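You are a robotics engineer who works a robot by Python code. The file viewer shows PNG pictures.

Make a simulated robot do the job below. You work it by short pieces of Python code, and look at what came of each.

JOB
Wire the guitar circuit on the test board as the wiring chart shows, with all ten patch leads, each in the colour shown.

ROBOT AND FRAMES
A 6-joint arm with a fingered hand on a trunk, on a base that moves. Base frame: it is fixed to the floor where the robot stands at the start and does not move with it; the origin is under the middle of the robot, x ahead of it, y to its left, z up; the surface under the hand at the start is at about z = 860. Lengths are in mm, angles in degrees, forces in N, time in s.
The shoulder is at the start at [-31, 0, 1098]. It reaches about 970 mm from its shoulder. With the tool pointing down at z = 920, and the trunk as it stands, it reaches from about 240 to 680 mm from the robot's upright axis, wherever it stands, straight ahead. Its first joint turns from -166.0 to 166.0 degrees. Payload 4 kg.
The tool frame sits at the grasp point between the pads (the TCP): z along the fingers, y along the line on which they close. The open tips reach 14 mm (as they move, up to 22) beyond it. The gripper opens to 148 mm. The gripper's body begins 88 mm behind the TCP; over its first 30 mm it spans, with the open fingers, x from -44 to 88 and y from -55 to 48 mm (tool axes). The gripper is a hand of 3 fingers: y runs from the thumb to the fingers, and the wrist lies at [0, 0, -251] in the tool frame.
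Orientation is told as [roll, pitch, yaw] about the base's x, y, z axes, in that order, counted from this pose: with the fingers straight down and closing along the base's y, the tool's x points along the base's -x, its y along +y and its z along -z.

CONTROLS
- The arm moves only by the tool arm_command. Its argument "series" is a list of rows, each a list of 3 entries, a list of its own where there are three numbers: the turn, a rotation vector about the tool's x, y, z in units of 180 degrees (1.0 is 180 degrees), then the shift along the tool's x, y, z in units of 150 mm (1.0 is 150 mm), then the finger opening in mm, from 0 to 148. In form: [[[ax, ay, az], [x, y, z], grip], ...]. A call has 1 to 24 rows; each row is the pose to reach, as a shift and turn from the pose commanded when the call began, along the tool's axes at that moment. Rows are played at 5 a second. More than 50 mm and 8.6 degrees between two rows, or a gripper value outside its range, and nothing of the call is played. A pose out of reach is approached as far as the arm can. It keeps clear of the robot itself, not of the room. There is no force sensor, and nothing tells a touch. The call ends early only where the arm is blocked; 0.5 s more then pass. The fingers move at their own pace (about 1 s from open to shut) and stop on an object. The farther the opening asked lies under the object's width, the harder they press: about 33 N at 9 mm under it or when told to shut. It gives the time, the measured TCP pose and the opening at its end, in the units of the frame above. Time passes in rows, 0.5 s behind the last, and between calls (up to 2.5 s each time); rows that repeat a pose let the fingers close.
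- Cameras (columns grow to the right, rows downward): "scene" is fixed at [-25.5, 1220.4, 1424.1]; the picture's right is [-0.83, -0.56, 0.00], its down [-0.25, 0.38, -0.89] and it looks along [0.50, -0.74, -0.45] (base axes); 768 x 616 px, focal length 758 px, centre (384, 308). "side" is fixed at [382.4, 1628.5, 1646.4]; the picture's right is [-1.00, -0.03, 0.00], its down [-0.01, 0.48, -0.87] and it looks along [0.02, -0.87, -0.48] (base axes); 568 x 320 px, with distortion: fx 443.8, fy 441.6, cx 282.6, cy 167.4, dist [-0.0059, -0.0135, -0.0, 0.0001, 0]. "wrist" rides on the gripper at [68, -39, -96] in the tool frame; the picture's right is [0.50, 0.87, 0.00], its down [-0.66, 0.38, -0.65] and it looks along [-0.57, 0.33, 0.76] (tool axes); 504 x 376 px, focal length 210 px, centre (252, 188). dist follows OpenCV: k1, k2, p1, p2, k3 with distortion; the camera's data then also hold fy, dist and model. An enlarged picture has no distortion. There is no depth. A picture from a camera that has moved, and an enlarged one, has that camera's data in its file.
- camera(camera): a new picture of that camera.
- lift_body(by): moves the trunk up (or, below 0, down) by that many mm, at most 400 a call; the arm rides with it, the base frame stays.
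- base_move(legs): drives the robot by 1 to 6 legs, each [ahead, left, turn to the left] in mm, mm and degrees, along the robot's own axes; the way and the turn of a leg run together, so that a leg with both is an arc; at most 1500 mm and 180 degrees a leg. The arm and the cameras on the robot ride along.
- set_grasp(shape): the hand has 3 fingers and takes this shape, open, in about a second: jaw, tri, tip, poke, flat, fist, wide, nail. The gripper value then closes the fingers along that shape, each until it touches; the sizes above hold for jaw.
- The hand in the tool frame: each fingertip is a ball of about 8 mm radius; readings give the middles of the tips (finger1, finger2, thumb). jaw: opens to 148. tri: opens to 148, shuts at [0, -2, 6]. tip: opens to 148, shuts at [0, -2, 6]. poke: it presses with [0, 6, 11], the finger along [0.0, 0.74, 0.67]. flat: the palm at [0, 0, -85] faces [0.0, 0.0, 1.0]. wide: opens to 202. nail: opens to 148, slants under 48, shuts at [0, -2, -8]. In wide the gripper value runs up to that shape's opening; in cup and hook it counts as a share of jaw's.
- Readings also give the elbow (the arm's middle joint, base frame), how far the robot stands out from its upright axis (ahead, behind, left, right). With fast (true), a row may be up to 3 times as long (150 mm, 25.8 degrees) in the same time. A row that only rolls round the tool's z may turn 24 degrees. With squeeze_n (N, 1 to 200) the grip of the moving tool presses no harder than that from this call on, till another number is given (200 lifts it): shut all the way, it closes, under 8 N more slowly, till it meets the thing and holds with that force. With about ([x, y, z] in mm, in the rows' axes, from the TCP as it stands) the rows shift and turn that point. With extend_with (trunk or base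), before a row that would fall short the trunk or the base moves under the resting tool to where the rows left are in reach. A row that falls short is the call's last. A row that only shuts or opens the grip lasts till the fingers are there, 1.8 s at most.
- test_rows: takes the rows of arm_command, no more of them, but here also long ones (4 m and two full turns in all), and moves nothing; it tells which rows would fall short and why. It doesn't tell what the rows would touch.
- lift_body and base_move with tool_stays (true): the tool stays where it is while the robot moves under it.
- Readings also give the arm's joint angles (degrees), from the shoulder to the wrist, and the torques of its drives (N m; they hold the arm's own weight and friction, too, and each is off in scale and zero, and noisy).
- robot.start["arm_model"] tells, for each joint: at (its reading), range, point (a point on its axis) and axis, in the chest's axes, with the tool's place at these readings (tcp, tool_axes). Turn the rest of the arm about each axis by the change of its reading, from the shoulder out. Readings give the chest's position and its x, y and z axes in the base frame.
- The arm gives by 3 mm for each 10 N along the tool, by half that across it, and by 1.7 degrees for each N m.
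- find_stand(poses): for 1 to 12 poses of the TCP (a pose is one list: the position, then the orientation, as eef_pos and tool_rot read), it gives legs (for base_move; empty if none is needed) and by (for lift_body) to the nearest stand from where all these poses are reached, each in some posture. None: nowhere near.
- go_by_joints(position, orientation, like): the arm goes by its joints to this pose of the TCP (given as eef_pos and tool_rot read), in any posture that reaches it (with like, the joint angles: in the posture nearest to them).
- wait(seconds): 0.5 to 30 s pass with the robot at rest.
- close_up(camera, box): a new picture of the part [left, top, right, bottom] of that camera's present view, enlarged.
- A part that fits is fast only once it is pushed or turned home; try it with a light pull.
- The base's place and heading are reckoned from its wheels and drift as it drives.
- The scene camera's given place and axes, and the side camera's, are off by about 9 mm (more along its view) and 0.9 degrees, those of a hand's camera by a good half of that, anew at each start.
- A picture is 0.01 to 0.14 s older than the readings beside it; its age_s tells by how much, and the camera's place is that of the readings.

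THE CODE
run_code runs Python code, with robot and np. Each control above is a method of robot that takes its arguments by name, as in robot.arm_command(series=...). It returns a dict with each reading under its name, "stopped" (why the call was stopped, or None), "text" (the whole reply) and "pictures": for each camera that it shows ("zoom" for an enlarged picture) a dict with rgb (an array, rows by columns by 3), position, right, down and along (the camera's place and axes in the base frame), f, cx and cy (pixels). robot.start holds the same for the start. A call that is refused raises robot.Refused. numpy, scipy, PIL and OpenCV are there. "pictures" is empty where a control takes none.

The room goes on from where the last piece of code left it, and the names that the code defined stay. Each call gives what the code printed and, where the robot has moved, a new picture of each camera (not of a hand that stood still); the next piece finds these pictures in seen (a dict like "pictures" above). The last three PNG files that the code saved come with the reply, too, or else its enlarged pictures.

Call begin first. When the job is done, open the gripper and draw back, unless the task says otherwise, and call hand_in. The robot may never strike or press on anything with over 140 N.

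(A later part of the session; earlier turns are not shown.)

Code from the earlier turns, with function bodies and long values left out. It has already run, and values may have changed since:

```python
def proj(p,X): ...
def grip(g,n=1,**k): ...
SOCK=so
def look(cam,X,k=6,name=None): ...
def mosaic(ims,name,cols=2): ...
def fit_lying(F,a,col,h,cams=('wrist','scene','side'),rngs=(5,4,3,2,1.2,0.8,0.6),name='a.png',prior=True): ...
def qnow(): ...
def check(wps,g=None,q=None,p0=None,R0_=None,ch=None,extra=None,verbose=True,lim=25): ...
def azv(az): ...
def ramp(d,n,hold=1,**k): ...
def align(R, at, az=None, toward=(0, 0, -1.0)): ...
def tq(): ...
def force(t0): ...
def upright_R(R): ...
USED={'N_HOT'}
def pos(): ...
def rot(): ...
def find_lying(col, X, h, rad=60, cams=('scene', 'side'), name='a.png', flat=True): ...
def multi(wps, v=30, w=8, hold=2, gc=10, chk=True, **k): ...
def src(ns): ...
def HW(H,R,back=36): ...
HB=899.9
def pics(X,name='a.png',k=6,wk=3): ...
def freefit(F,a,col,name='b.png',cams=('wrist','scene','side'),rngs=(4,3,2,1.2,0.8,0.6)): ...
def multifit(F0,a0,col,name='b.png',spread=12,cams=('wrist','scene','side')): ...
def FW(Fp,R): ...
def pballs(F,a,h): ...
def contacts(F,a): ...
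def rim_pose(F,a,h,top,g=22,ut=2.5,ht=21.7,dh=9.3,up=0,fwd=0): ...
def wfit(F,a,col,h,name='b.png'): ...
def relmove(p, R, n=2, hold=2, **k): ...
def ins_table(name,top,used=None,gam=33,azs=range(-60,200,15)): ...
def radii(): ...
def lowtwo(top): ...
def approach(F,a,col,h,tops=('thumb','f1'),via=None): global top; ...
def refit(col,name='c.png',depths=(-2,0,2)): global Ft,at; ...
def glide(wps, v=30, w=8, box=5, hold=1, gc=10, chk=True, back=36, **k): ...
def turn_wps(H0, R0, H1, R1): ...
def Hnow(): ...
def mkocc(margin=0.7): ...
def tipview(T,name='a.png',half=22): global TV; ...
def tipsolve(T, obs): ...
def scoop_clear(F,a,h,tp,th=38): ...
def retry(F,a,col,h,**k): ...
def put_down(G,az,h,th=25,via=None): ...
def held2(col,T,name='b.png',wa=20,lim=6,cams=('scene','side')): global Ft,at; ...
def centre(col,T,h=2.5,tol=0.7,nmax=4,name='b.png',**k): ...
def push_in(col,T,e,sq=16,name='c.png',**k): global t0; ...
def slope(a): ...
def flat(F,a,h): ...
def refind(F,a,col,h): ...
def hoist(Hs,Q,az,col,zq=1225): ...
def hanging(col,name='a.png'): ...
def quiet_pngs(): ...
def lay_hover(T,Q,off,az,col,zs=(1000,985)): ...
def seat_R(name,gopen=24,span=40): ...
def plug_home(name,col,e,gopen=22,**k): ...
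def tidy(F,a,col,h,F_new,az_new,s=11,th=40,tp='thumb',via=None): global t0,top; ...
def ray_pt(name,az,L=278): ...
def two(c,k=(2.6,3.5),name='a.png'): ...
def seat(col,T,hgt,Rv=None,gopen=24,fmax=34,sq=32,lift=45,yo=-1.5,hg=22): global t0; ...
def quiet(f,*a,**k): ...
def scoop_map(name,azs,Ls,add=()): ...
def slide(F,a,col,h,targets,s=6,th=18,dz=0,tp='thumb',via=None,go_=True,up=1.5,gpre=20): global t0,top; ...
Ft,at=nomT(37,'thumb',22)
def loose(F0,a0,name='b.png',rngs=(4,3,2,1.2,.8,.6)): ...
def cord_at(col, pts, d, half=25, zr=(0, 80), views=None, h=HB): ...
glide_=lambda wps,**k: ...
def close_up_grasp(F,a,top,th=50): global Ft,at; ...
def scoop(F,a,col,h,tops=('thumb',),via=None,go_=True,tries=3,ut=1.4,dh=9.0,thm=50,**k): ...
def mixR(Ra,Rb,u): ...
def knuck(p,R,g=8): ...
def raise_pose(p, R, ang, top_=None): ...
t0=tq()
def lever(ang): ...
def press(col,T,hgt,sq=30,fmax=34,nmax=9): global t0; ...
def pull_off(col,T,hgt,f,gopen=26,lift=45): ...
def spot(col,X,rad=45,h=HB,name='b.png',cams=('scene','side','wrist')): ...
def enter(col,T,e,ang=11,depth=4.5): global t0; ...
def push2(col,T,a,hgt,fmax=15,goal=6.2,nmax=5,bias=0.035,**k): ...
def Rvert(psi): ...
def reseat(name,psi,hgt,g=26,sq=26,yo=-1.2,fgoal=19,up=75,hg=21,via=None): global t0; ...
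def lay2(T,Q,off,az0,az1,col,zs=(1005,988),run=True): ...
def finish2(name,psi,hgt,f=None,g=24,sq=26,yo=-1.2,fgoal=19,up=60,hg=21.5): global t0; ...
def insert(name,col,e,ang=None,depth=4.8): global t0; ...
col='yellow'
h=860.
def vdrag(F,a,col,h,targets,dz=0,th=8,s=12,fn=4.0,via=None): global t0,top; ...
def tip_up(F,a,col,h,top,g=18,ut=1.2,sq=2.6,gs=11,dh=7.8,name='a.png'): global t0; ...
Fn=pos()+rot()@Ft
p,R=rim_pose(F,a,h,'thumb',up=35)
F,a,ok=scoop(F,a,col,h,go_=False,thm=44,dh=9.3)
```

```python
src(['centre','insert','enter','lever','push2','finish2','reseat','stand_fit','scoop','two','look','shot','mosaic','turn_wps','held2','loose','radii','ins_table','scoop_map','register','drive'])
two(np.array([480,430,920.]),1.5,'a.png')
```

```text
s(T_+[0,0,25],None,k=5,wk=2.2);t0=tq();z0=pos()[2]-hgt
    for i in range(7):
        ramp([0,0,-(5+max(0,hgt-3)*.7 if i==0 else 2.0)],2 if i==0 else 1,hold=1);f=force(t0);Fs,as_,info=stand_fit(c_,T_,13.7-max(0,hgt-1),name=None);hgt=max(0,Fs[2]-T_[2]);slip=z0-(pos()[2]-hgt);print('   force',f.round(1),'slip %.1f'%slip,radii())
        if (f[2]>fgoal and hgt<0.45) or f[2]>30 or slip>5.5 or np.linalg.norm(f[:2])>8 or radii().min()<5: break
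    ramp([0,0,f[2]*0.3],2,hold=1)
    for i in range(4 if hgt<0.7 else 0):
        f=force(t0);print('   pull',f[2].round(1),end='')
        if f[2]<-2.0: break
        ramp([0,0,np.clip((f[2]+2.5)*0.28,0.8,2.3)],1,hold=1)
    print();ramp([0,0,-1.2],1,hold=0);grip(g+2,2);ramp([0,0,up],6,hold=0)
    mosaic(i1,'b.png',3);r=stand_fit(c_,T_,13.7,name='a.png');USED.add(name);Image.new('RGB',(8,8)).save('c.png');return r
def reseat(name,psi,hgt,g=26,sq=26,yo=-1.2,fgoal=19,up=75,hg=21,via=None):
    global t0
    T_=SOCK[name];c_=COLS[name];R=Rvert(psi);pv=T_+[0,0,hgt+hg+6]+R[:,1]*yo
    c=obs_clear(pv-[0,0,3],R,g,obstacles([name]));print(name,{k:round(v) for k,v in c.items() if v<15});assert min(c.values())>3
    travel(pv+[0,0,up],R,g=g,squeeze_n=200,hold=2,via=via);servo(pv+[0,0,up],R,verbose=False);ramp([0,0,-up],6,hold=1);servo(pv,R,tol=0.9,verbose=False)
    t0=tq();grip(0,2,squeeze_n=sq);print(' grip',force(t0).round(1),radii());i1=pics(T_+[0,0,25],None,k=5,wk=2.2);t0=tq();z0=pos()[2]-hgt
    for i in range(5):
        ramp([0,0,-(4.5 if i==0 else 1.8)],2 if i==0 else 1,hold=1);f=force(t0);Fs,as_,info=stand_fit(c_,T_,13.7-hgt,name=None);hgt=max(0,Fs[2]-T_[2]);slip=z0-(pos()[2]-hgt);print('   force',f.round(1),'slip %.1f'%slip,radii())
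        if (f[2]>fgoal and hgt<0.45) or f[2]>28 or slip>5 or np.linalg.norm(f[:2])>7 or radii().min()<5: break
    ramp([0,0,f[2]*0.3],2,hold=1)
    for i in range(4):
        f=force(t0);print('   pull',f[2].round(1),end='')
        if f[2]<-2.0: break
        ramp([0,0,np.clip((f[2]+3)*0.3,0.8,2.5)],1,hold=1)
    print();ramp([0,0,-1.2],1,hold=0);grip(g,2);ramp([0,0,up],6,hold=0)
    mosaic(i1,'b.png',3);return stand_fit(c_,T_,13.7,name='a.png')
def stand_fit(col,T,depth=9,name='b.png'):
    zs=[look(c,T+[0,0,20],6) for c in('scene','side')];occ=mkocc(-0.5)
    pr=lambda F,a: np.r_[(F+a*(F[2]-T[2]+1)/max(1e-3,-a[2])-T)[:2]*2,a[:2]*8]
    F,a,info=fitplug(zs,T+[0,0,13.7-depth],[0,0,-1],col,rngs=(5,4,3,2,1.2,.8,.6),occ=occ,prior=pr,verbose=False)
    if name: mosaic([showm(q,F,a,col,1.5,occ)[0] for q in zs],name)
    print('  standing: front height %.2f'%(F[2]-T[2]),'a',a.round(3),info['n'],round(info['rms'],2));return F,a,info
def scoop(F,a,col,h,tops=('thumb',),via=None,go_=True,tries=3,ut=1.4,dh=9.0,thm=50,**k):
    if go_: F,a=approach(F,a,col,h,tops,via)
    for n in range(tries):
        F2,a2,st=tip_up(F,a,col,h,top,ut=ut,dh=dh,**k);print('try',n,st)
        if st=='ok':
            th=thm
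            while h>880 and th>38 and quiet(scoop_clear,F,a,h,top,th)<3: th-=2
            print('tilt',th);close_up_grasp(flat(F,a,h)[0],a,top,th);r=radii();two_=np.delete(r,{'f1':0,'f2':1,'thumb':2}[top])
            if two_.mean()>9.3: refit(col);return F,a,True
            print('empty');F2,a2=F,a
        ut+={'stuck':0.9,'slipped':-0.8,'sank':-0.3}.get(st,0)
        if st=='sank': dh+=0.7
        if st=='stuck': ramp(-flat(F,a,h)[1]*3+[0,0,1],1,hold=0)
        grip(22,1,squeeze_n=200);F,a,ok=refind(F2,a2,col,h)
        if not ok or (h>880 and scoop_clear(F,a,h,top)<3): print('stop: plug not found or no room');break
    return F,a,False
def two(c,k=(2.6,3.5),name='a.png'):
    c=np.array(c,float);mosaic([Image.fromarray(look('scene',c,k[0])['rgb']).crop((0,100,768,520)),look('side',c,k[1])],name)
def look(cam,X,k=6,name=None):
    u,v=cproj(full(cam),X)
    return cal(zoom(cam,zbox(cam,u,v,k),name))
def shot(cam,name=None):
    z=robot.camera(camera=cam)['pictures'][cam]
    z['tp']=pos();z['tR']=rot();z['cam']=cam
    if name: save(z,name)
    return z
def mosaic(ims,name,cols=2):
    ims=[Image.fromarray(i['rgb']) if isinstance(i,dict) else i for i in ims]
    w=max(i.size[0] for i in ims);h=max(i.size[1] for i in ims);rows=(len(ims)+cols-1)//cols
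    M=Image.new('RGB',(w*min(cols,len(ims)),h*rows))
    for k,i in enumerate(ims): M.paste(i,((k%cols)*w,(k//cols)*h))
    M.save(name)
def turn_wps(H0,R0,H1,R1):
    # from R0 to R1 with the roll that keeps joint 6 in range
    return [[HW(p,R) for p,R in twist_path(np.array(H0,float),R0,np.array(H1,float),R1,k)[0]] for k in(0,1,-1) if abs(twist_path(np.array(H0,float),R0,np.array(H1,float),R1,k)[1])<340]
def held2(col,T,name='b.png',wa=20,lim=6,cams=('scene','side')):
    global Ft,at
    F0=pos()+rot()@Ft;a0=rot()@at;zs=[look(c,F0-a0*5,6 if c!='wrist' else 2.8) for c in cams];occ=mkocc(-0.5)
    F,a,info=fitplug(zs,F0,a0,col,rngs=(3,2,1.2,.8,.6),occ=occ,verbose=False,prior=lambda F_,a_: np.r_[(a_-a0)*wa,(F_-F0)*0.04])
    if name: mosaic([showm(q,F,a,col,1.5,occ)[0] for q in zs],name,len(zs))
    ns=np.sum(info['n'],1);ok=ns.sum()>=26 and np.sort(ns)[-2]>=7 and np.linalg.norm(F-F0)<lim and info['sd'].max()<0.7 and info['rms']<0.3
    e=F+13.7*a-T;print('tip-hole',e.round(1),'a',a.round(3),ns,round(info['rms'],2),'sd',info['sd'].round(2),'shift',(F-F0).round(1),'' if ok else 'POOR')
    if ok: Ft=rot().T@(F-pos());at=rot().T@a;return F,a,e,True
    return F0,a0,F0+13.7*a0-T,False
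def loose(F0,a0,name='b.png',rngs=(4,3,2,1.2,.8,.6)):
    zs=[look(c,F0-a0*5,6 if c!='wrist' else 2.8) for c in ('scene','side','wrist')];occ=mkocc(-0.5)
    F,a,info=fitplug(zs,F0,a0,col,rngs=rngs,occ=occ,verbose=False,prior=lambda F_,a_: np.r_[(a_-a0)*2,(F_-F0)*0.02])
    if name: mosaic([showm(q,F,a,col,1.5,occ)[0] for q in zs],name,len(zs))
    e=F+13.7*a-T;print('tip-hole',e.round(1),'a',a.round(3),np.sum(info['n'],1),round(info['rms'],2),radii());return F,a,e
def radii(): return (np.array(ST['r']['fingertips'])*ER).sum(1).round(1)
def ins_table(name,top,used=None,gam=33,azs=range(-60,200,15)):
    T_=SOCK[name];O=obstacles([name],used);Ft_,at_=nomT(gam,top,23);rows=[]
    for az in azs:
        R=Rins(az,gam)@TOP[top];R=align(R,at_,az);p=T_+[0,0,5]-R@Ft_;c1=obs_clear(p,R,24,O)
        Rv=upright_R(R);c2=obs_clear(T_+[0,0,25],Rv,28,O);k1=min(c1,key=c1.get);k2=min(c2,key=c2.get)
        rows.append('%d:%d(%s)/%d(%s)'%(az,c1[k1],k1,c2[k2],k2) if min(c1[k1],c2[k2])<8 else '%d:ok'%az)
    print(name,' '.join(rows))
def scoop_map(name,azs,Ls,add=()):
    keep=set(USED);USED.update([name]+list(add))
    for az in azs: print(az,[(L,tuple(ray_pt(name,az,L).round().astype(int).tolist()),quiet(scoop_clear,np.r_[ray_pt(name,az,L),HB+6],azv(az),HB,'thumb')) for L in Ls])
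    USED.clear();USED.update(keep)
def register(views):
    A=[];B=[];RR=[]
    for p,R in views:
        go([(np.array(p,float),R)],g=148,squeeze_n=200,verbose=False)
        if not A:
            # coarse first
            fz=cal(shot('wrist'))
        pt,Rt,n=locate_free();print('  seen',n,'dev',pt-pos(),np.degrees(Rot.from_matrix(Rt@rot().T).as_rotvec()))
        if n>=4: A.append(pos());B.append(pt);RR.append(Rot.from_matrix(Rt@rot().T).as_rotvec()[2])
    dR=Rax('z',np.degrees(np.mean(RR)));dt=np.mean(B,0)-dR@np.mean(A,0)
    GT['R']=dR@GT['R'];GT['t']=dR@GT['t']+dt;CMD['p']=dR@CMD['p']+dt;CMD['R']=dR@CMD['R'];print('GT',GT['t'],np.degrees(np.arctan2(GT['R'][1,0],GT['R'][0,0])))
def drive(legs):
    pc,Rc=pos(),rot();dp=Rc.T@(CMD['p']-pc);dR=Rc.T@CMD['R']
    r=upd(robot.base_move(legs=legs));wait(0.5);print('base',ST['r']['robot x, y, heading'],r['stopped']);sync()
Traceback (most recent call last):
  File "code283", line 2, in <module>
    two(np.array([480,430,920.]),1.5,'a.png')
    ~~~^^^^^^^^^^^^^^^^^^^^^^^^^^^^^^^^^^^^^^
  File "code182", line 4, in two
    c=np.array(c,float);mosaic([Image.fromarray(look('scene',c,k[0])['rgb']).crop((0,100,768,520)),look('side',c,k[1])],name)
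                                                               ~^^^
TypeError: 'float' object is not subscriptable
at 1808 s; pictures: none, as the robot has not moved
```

```python
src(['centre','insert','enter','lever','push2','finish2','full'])
two(np.array([480,430,920.]),(1.5,2.2),'a.png')
```

```text
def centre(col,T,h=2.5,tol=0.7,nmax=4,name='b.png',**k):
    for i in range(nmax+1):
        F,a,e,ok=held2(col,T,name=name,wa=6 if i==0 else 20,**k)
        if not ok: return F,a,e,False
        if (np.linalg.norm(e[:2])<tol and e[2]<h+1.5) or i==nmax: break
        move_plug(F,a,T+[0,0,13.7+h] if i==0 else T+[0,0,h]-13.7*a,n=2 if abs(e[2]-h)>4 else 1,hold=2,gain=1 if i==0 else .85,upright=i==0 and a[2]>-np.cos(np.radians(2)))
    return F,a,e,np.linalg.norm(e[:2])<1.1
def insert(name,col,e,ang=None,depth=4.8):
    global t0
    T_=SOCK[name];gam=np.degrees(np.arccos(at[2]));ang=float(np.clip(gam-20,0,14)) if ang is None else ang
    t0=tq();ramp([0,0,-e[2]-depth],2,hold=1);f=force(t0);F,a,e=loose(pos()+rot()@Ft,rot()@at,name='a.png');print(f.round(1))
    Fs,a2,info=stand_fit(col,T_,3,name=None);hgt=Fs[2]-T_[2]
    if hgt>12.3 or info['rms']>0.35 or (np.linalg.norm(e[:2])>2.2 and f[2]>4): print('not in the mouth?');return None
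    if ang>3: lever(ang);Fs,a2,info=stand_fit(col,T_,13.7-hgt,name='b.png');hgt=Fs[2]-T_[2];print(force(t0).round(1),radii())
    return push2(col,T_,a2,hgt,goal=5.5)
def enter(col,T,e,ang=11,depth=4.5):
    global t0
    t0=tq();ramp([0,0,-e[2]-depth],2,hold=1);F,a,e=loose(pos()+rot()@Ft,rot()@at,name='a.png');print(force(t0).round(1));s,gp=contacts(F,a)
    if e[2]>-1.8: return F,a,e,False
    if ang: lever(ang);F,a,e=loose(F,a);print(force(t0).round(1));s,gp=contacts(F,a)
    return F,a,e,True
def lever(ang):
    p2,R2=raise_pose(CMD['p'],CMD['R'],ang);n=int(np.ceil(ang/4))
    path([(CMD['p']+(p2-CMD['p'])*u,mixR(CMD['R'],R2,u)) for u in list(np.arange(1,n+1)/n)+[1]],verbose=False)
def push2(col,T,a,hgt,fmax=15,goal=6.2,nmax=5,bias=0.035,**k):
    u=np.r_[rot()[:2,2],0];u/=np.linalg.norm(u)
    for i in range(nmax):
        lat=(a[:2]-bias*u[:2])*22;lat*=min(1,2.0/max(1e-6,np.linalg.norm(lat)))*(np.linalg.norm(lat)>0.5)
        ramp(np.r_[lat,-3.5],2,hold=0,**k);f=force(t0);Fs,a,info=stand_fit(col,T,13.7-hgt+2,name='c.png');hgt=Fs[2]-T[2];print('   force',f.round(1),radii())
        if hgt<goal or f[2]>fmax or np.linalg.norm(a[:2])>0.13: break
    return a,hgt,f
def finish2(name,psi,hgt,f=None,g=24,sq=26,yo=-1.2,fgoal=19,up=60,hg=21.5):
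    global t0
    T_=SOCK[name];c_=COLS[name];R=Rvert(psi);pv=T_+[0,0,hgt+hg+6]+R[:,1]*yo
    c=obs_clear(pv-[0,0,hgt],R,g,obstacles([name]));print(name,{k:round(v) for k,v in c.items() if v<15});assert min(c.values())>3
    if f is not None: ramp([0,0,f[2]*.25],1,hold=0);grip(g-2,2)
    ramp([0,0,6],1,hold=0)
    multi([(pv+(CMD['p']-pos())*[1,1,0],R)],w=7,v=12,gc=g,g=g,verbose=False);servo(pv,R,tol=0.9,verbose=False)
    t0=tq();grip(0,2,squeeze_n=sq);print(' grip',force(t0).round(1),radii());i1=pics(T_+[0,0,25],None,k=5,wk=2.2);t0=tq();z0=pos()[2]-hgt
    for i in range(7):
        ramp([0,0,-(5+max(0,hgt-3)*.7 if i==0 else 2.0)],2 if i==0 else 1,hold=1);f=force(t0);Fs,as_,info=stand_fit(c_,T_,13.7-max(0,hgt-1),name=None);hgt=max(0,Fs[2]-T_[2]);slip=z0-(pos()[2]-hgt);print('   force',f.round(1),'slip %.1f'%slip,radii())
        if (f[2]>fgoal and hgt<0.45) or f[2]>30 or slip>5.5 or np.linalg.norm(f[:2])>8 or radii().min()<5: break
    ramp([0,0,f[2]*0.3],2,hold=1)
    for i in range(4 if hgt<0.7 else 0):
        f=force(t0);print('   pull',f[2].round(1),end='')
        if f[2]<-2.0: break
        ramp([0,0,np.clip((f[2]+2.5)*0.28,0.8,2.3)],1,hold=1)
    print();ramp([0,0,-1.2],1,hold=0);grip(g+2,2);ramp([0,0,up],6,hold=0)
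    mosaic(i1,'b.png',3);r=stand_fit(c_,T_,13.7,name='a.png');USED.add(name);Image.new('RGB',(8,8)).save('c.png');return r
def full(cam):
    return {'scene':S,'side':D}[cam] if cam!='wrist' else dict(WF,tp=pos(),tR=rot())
at 1808 s; pictures: a.png
```

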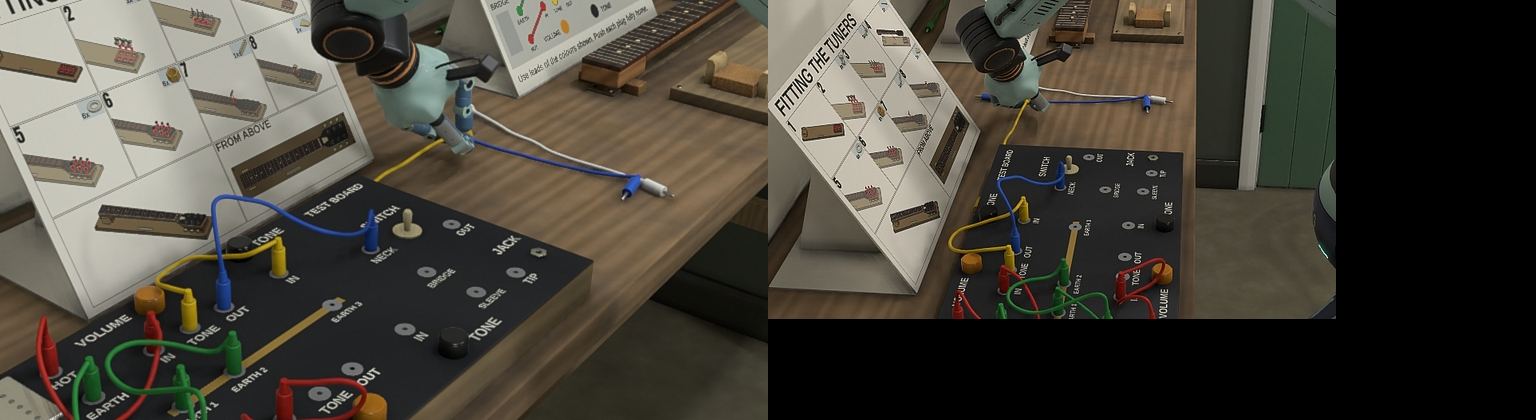

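```python
print(Hnow().round(0),Ft.round(1),at.round(2),qnow().round(0))
Rv0=upright_R(rot());print('az',np.degrees(np.arctan2(Rv0[1,2],Rv0[0,2])),Rv0.round(2))
Hs=[Hnow()+[0,10,25],(545,260,1000),(560,340,1080),(572,400,1150),(570,400,1230)]
lift=[HW(Hs[0],rot())]+[HW(H,Rv0) for H in Hs[1:]]
Q=np.array([372,425,HB])
for az in(-70,-90):
    Ri=align(rot(),at,az)
    for tw in turn_wps(Hs[-1],Rv0,np.r_[Q[:2],1225],Ri):
        print('az',az,len(tw));ok,c,q=check(lift+tw,g=10)
```

```text
[540. 204. 892.] [ 0.  -4.  24.1] [ 0.   -0.48  0.87] [  5.  43.  84. -49.  63. -50.]
az 84.0633595861896 [[-0.98  0.22  0.  ]
 [ 0.22  0.98  0.  ]
 [-0.    0.   -1.  ]]
az -70 4
0 q [  4.  40.  85. -48.  65. -51.]  {}
1 q [ 17.  28.  83.   3.  61. -95.]  {}
2 q [  9.  23.  76.   1.  72. -85.]  {}
3 q [  2.  23.  65.   0.  83. -79.]  {}
4 q [  2.  25.  48.   0.  98. -79.]  {}
5 q [ -2.  11.  71.  -7.  87. -37.]  {}
6 q [ -9.   2.  86. -16.  82.   9.]  {}
7 q [-18.  -5.  97. -25.  81.  56.]  {}
8 q [-27. -10. 105. -33.  83. 104.]  {}
az -70 6
0 q [  4.  40.  85. -48.  65. -51.]  {}
1 q [ 17.  28.  83.   3.  61. -95.]  {}
2 q [  9.  23.  76.   1.  72. -85.]  {}
3 q [  2.  23.  65.   0.  83. -79.]  {}
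4 q [  2.  25.  48.   0.  98. -79.]  {}
5 q [  -0.   18.   60.   -5.   92. -111.]  {}
6 q [  -4.   12.   70.  -10.   87. -143.]  {}
7 q [  -9.    6.   79.  -16.   84. -172.] {'j6'} {}
8 q [ -14.    0.   89.  -22.   82. -201.] {'j6'} {}
9 q [ -20.   -5.   97.  -28.   81. -228.] {'j6'} {}
10 q [ -27.  -10.  105.  -33.   83. -256.] {'j6'} {}
az -90 5
0 q [  4.  40.  85. -48.  65. -51.]  {}
1 q [ 17.  28.  83.   3.  61. -95.]  {}
2 q [  9.  23.  76.   1.  72. -85.]  {}
3 q [  2.  23.  65.   0.  83. -79.]  {}
4 q [  2.  25.  48.   0.  98. -79.]  {}
5 q [ -2.  15.  65.  -6.  92. -41.]  {}
6 q [ -7.   8.  76. -13.  89.  -2.]  {}
7 q [-13.   3.  85. -19.  88.  38.]  {}
8 q [-19.  -1.  92. -25.  89.  79.]  {}
9 q [-25.  -4.  98. -30.  91. 119.]  {}
az -90 5
0 q [  4.  40.  85. -48.  65. -51.]  {}
1 q [ 17.  28.  83.   3.  61. -95.]  {}
2 q [  9.  23.  76.   1.  72. -85.]  {}
3 q [  2.  23.  65.   0.  83. -79.]  {}
4 q [  2.  25.  48.   0.  98. -79.]  {}
5 q [  -1.   18.   60.   -6.   93. -114.]  {}
6 q [  -6.   12.   70.  -12.   91. -147.]  {}
7 q [ -11.    7.   79.  -19.   89. -179.] {'j6'} {}
8 q [ -18.    1.   89.  -25.   89. -210.] {'j6'} {}
9 q [ -25.   -4.   98.  -30.   91. -241.] {'j6'} {}
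at 1808 s; pictures: none, as the robot has not moved
```

```python
glide(lift[:-1],v=22,hold=0,squeeze_n=12);print(radii())
glide(lift[-1:],v=22,hold=2);print(radii(),qnow().round(0))
off=hanging(col)
```

```text
[12.4 13.2  9.9]
[12.4 13.2  9.9] [  2.  26.  45.  -0. 100. -78.]
hanging tip [586. 470. 979.] from H [  12.   69. -253.]
at 1816 s; pictures: scene, wrist, side, a.png
```

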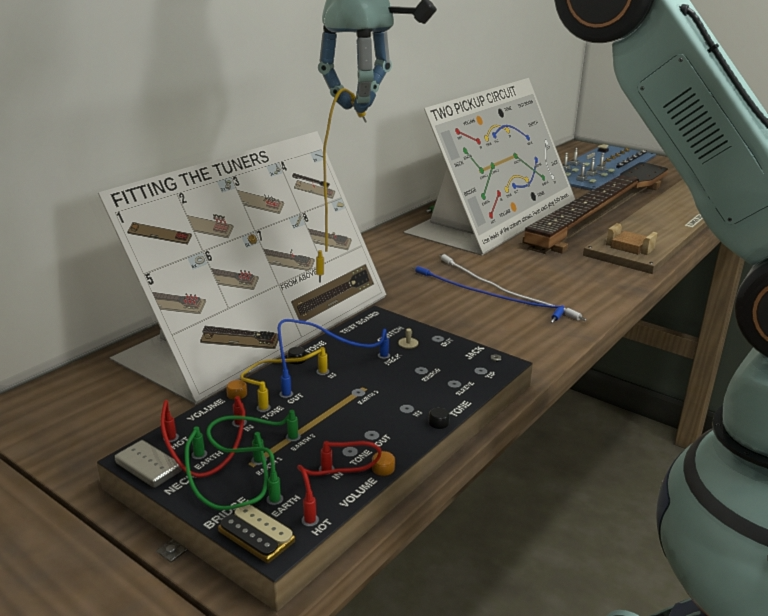

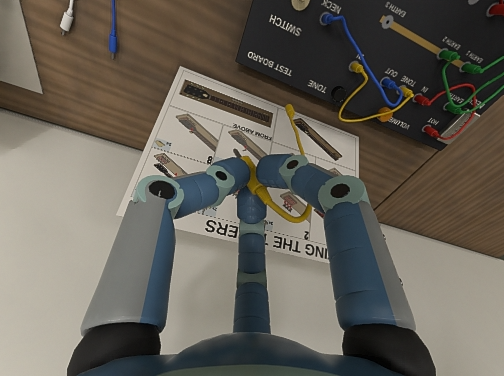

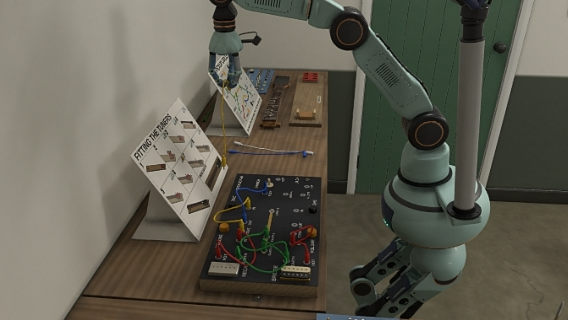

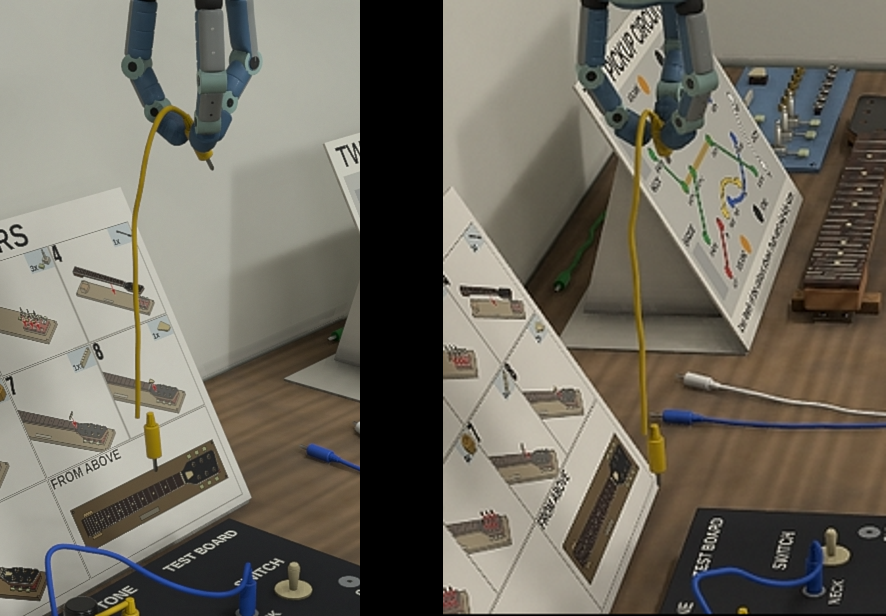

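```python
refit(col,name=None)
Ri=align(rot(),at,-70)
tw=turn_wps(Hnow(),rot(),np.r_[Q[0]-10,Q[1]+50,1225],Ri)[0]
ok,c,q=check(tw,g=10);assert ok
glide(tw,v=30,hold=2);print(radii(),qnow().round(0));refit(col)
off=hanging(col)
```

```text
F [ 569.1  379.5 1201.6] slope 57.8 az -103.0 [[1, 1, 0, 0], [8, 13, 0, 0], [5, 12, 0, 0]] 0.19
  s [25.  25.1 14.1] dist [13.2 15.5 15. ] gaps [ 98. 106. 156.] angle to tool 32 r [12.4 13.2  9.9]
0 q [ -5.  12.  70.  -9.  88. -35.]  {}
1 q [-14.   2.  85. -18.  83.  13.]  {}
2 q [-25.  -4.  96. -28.  83.  63.]  {}
3 q [-36.  -7. 104. -35.  88. 113.]  {}
[11.4 13.2 11.3] [-36.  -6. 103. -35.  88. 112.]
F [ 363.7  475.6 1189.4] slope 88.0 az -135.5 [[11, 7, 0, 0], [2, 5, 0, 0], [5, 5, 0, 0]] 0.13
  s [22.8 23.3 12.1] dist [13.7 15.4 15.1] gaps [ 97. 155. 109.] angle to tool 31 r [11.4 13.2 11.3]
hanging tip [386. 431. 974.] from H [  21.  -45. -251.]
at 1826 s; pictures: scene, wrist, side, c.png, a.png
```

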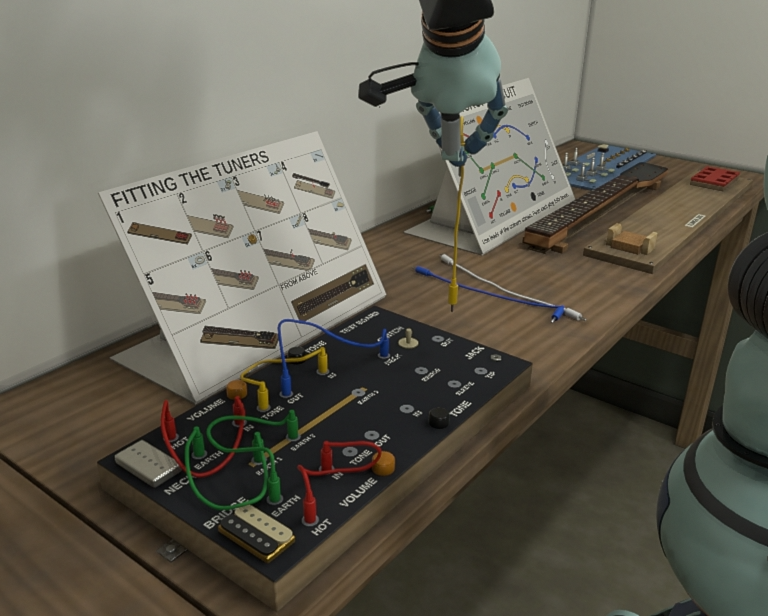

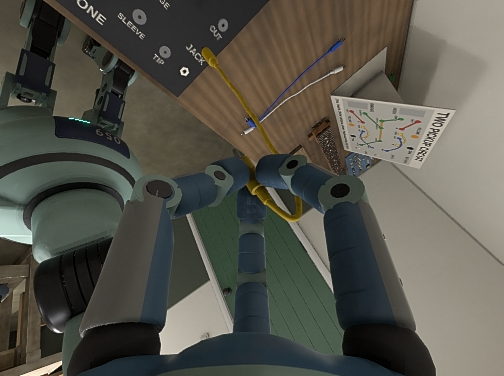

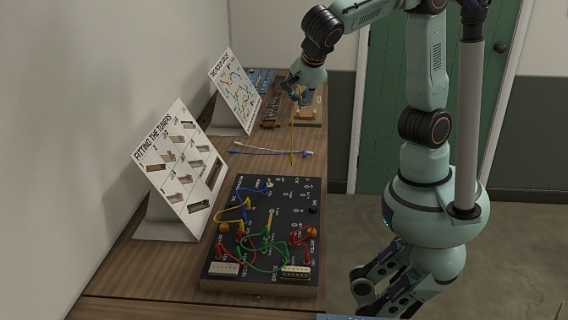

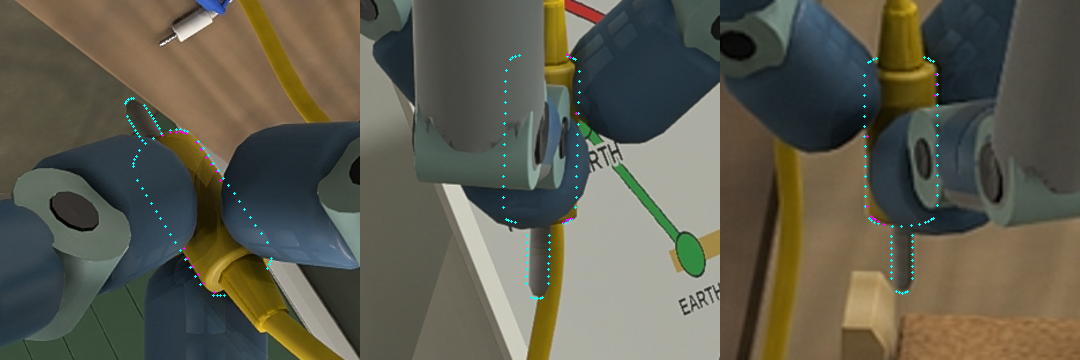

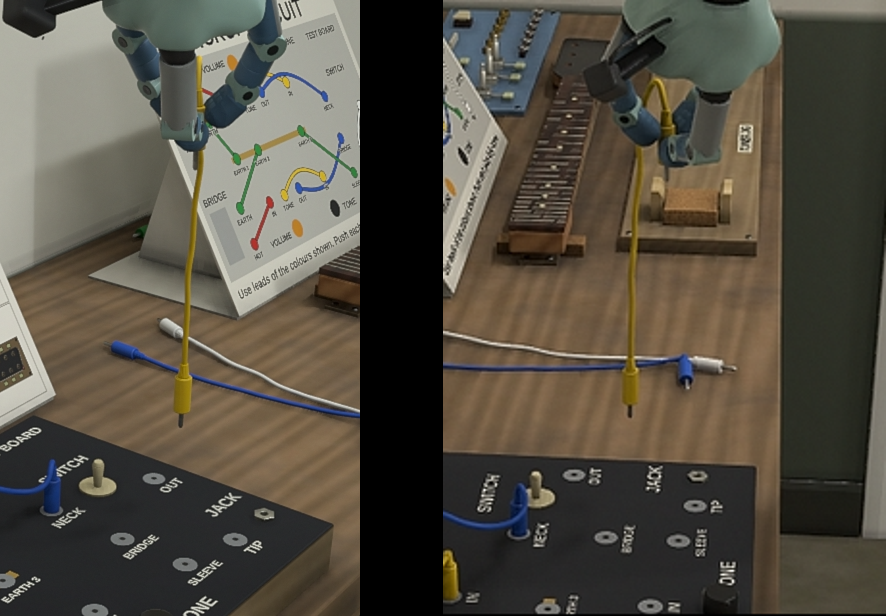

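```python
T=SOCK['BV_TONE'];ins_table('BV_TONE','thumb')
for az1 in(60,70):
    print(az1);lay2(T,Q,off,-70,az1,col,run=False)
```

```text
BV_TONE -60:5(BV_IN)/6(BV_IN) -45:7(kBV)/10(kBV) -30:-2(kBV)/4(kBV) -15:-6(kBV)/1(kBV) 0:-7(kBV)/0(kBV) 15:-4(kBV)/-4(BV_IN) 30:5(kBV)/-7(BV_IN) 45:10(BV_IN)/0(BV_IN) 60:14(kBV)/6(BV_IN) 75:ok 90:9(kBV)/4(kBV) 105:9(kBV)/1(kBV) 120:11(kBV)/0(kBV) 135:8(BV_IN)/-4(BV_IN) 150:5(BV_IN)/-7(BV_IN) 165:2(BV_IN)/0(BV_IN) 180:0(E2)/6(BV_IN) 195:-12(E2)/10(kBV)
60
0 q [-35.  -7. 112. -35.  80. 119.]  {}
1 q [-35.  -6. 115. -36.  77. 121.]  {}
2 q [-37.  -3. 114. -36.  76. 125.]  {}
3 q [-41.   4. 112. -36.  75. 131.]  {}
4 q [-48.   6. 122. -48.  55. 121.]  {}
5 q [-39.   2. 135. -67.  16.  83.]  {}
6 q [-27.   6. 131.  56.  15. -83.] {'sing'} {}
7 q [ -27.   10.  132.   73.   13. -100.]  {}
70
0 q [-35.  -7. 112. -35.  80. 119.]  {}
1 q [-35.  -6. 115. -36.  77. 121.]  {}
2 q [-37.  -3. 114. -36.  76. 125.]  {}
3 q [-41.   4. 112. -36.  75. 131.]  {}
4 q [-47.   5. 123. -49.  53. 119.]  {}
5 q [-36.   1. 135. -61.  11.  69.]  {}
6 q [-24.   8. 128.  55.  22. -92.] {'sing'} {}
7 q [ -24.   11.  129.   65.   20. -103.]  {}
at 1826 s; pictures: none, as the robot has not moved
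```

```python
def lay3(T,Q,off,az0,az1,col,zs=(1005,988),run=True,up=0.6):
    Sx=np.r_[Q[:2]-off[:2],0];z0=Q[2]-off[2];E=np.r_[T[:2],0]
    def P_(u,z,v,m=0):
        R=align(rot(),at,az0+(az1-az0)*v);return HW(Sx+(E-Sx)*u+[0,0,z],mixR(R,upright_R(R),m*up))
    wps=[P_(0,z0+25,0),P_(0,z0+3,0),P_(.1,z0-14,0),P_(.33,z0-48,0),P_(.62,z0-112,.25,.6),P_(.8,zs[0]+12,.55,1),P_(.92,zs[0],.8,1),P_(1,zs[1],1,.5),FW(T+[0,0,13.7+12],align(rot(),at,az1))]
    ok,c,q=check(wps,g=10,verbose=not run)
    if not run: return ok
    glide(wps,v=25,box=3,hold=2)
    r_=centre(col,T);two((T+Q)/2+[0,0,25]);return r_
print(lay3(T,Q,off,-70,68,col,run=False))
```

```text
0 q [-35.  -7. 112. -35.  80. 119.]  {}
1 q [-35.  -6. 115. -36.  77. 121.]  {}
2 q [-37.  -3. 114. -36.  76. 125.]  {}
3 q [-41.   4. 112. -36.  75. 131.]  {}
4 q [-42.   4. 120. -34.  50. 103.]  {}
5 q [-37.   5. 121. -19.  38.  48.]  {}
6 q [-34.   7. 120.  -7.  34.   2.]  {}
7 q [-28.   9. 123.  23.  25. -56.]  {}
8 q [ -24.   11.  130.   66.   19. -102.]  {}
True
at 1826 s; pictures: none, as the robot has not moved
```

```python
F,a,e,ok=lay3(T,Q,off,-70,68,col);print(ok,radii())
```

```text
tip-hole [ 4.  -0.7 11. ] a [ 0.03  0.02 -1.  ] [18 26] 0.09 sd [0.2  0.33 0.1 ] shift [ 0.7  0.5 -0.9] 
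tip-hole [0.3 1.5 3.2] a [ 0.01  0.   -1.  ] [12 24] 0.1 sd [0.12 0.16 0.12] shift [0.8 0.2 0.1] 
tip-hole [-0.5 -0.7  3. ] a [ 0.01  0.   -1.  ] [17 29] 0.2 sd [0.13 0.16 0.11] shift [-1.6 -0.6 -0.7] 
tip-hole [1.  0.3 3. ] a [ 0.01  0.   -1.  ] [18 25] 0.14 sd [0.1  0.15 0.12] shift [1.1 0.4 1.2] 
tip-hole [0.9 0.4 2. ] a [ 0.01  0.   -1.  ] [14 25] 0.18 sd [0.11 0.19 0.14] shift [-0.1  0.5  1.1] 
True [12.6 13.2 11.3]
at 1836 s; pictures: scene, wrist, side, b.png, a.png
```

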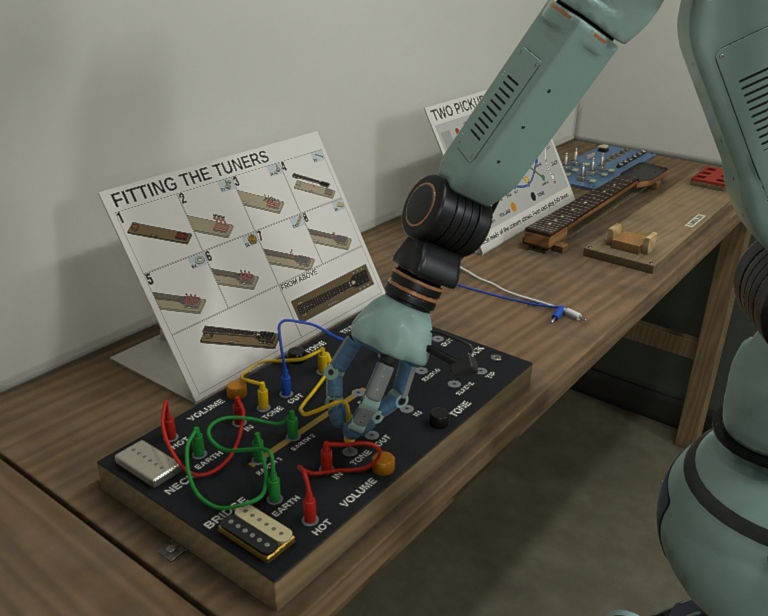

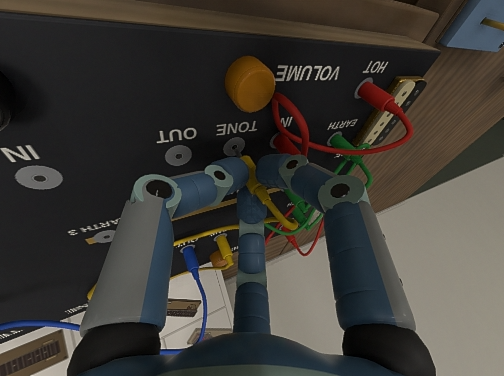

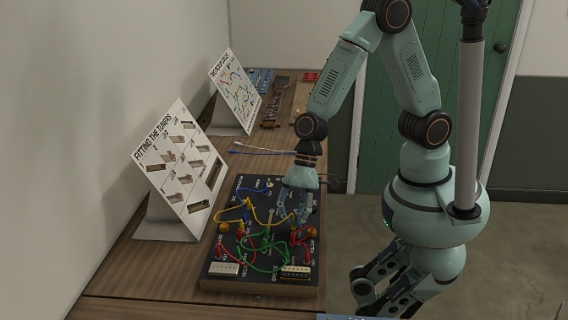

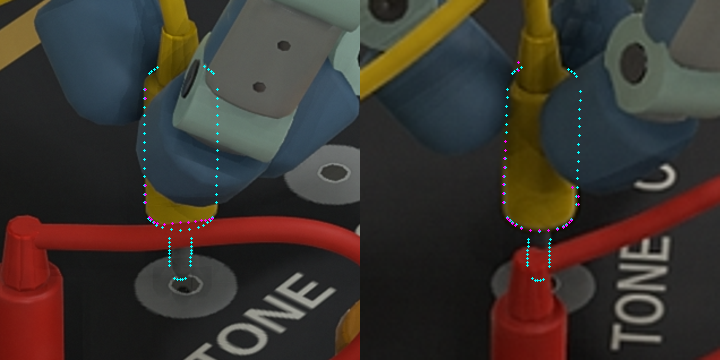

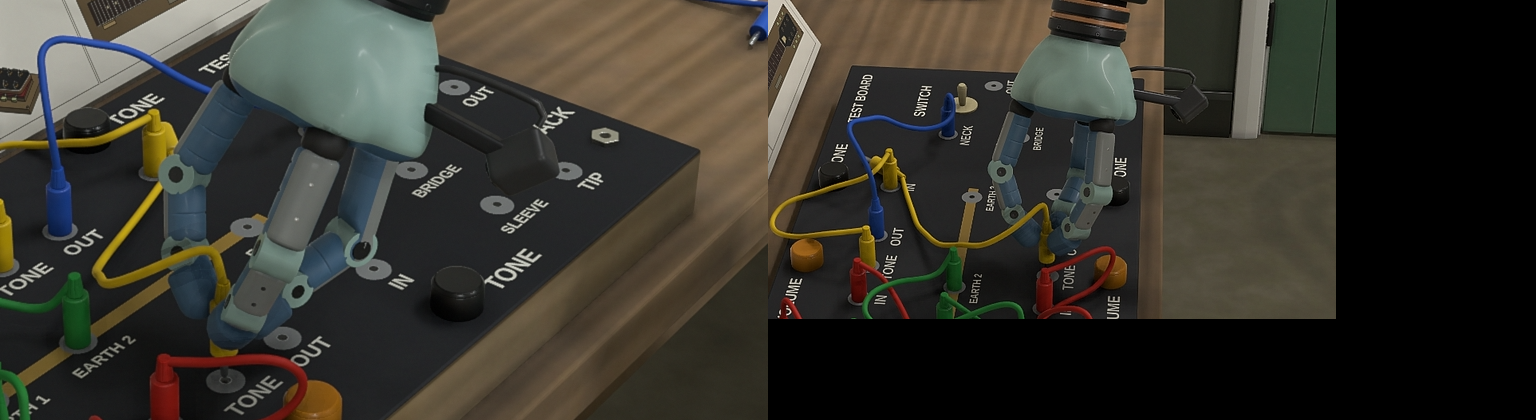

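```python
print({k:v.round(0).tolist() for k,v in SOCK.items()})
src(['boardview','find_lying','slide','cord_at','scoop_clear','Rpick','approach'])
c=np.array([515,520,905.]);mosaic([look('scene',c,6),look('side',c,6)],'a.png')
```

```text
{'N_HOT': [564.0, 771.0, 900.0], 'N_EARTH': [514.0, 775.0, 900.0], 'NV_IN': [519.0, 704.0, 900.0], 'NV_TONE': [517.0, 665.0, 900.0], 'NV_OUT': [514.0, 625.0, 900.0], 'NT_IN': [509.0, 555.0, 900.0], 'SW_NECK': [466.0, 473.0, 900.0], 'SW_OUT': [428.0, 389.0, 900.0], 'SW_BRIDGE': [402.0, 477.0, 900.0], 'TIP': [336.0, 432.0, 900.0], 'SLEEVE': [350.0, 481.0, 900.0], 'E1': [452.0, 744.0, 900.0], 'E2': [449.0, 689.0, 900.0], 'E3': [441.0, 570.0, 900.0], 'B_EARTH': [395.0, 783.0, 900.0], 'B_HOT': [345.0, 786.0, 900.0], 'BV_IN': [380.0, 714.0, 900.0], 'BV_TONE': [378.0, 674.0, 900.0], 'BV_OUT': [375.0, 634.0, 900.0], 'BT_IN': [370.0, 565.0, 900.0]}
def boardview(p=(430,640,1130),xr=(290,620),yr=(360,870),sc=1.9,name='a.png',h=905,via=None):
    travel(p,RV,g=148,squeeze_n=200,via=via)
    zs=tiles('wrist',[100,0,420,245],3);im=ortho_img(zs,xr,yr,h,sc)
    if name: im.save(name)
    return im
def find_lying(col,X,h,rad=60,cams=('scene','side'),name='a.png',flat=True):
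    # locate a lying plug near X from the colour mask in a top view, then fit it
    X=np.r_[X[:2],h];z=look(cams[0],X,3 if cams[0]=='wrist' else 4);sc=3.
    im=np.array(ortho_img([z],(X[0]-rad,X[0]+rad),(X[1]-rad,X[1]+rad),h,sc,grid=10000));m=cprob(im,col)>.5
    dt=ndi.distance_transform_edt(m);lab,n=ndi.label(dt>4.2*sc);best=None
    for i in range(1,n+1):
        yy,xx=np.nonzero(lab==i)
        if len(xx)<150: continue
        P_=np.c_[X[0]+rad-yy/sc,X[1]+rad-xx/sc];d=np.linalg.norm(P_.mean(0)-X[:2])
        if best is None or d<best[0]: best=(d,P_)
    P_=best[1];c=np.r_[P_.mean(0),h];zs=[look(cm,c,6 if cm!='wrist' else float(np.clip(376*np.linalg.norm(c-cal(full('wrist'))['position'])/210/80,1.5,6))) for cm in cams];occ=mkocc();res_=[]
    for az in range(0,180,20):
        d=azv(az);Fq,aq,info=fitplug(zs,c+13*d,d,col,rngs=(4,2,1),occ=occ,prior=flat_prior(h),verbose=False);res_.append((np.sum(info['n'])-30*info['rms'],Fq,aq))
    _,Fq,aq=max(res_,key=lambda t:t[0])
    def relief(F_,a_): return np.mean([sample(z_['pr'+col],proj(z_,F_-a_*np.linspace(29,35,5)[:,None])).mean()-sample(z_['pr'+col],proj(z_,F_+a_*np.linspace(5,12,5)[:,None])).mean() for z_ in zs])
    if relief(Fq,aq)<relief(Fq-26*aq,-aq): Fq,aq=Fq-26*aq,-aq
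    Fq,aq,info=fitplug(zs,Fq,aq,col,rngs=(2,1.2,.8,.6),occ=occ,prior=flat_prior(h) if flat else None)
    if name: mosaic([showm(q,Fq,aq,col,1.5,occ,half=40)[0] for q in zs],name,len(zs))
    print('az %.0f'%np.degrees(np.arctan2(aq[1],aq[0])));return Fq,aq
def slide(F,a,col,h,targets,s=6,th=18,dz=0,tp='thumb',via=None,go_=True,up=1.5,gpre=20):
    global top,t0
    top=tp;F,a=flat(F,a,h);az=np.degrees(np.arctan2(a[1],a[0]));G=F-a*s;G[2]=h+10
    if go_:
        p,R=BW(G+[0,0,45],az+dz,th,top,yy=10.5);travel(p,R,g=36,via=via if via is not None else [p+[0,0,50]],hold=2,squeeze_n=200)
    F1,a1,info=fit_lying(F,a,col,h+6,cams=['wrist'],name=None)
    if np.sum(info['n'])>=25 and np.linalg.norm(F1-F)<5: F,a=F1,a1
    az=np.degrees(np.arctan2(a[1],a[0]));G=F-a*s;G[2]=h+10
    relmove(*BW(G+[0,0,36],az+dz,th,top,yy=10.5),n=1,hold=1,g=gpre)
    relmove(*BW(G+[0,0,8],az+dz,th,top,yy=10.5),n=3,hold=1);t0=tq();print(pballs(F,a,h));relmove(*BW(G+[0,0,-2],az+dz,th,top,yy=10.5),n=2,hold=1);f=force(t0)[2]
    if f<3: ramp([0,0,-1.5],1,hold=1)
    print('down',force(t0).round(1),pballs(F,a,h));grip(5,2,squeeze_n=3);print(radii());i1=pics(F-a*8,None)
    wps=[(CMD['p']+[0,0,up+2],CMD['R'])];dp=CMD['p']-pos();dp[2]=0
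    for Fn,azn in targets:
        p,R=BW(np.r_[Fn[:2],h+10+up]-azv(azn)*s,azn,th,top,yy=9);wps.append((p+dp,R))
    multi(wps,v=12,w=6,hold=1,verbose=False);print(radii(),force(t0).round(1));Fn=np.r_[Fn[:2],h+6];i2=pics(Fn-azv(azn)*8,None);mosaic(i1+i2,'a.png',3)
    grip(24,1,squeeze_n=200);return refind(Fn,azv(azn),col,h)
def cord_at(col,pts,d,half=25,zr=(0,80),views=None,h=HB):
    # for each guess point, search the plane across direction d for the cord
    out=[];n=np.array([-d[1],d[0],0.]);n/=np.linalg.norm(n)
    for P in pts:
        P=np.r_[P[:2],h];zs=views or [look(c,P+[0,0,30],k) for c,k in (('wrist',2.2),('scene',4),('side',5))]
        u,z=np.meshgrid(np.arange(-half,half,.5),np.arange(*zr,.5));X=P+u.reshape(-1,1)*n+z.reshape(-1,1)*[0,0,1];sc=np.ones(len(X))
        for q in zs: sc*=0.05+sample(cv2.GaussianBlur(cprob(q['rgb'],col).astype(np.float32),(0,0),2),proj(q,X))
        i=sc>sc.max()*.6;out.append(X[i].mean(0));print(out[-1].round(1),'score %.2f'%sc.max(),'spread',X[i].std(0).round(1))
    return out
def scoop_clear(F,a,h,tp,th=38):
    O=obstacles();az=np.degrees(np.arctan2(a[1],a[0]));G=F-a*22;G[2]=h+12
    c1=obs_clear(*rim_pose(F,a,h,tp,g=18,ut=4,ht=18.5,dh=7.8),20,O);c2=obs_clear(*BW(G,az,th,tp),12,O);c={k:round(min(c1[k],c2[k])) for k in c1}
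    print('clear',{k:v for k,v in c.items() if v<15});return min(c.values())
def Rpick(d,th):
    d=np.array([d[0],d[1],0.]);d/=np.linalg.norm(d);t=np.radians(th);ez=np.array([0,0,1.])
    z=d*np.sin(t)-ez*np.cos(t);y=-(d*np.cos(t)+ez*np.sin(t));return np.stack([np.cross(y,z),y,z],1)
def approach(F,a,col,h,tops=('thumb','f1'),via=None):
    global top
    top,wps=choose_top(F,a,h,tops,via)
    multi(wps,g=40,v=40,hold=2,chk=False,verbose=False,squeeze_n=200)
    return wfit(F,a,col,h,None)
at 1836 s; pictures: a.png
```

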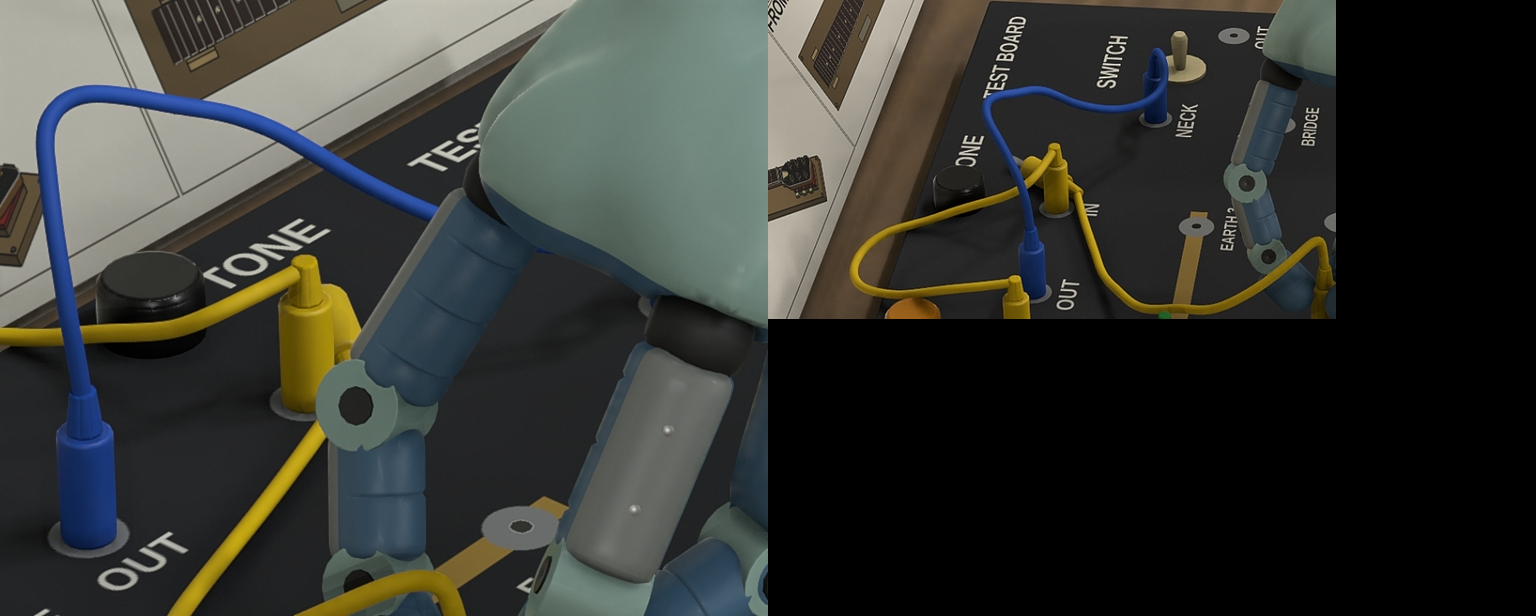

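```python
F,a,e,ok=centre(col,T,nmax=2,cams=('scene','side','wrist'));print(ok)
if ok:
    r_=insert('BV_TONE',col,e);print(r_)
```

```text
tip-hole [1.  0.4 2.1] a [ 0.02 -0.   -1.  ] [14 24 10] 0.17 sd [0.13 0.22 0.09] shift [0.  0.1 0.1] 
tip-hole [-0.3  1.7  3.6] a [ 0.02  0.01 -1.  ] [10 25 16] 0.22 sd [0.11 0.25 0.09] shift [ 0.6  0.5 -2.2] 
tip-hole [-0.6  1.   3.2] a [ 0.02  0.01 -1.  ] [ 6 23  8] 0.22 sd [0.11 0.17 0.11] shift [0.5 0.2 3.1] 
False
at 1838 s; pictures: scene, wrist, side, b.png
```

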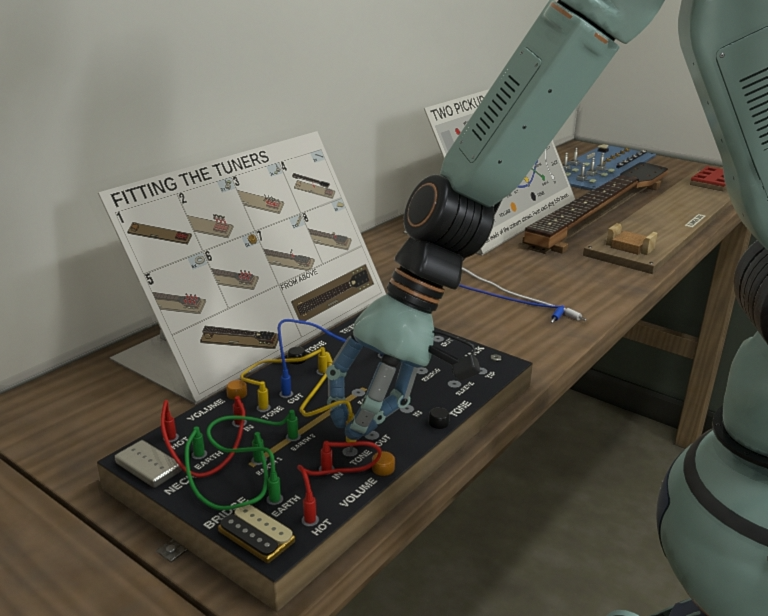

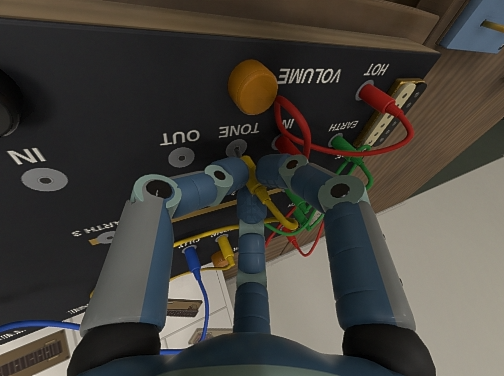

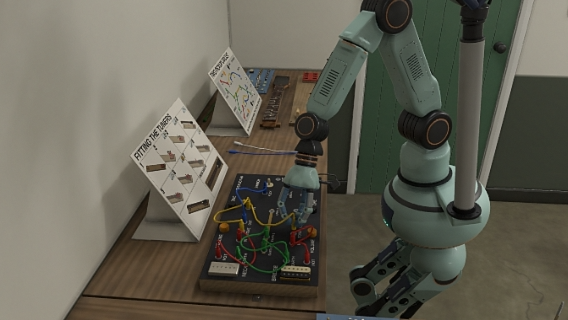

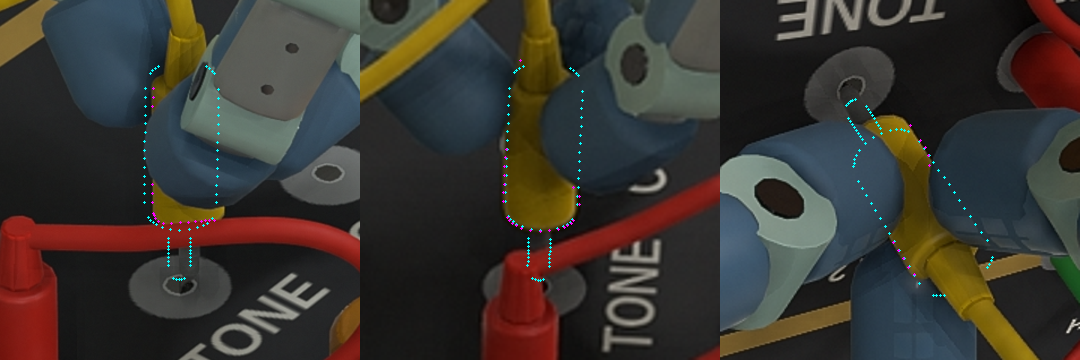

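```python
tipview(T,half=16)
for (z,b0,k) in TV: print(((proj(z,T)-b0)*k).round(0),[((proj(z,T+e)-proj(z,T))*k).round(1) for e in np.eye(3)])
```

```text
[193. 163.] [array([-0.9, 11.5]), array([13.9, -3.1]), array([6. , 9.6])]
[244. 338.] [array([-12.2,  -5.4]), array([-8.9,  7.7]), array([ -0.1, -12.1])]
[242. 341.] [array([-15.3,  -0.2]), array([-0. ,  9.4]), array([  0.2, -12.2])]
at 1838 s; pictures: a.png
```

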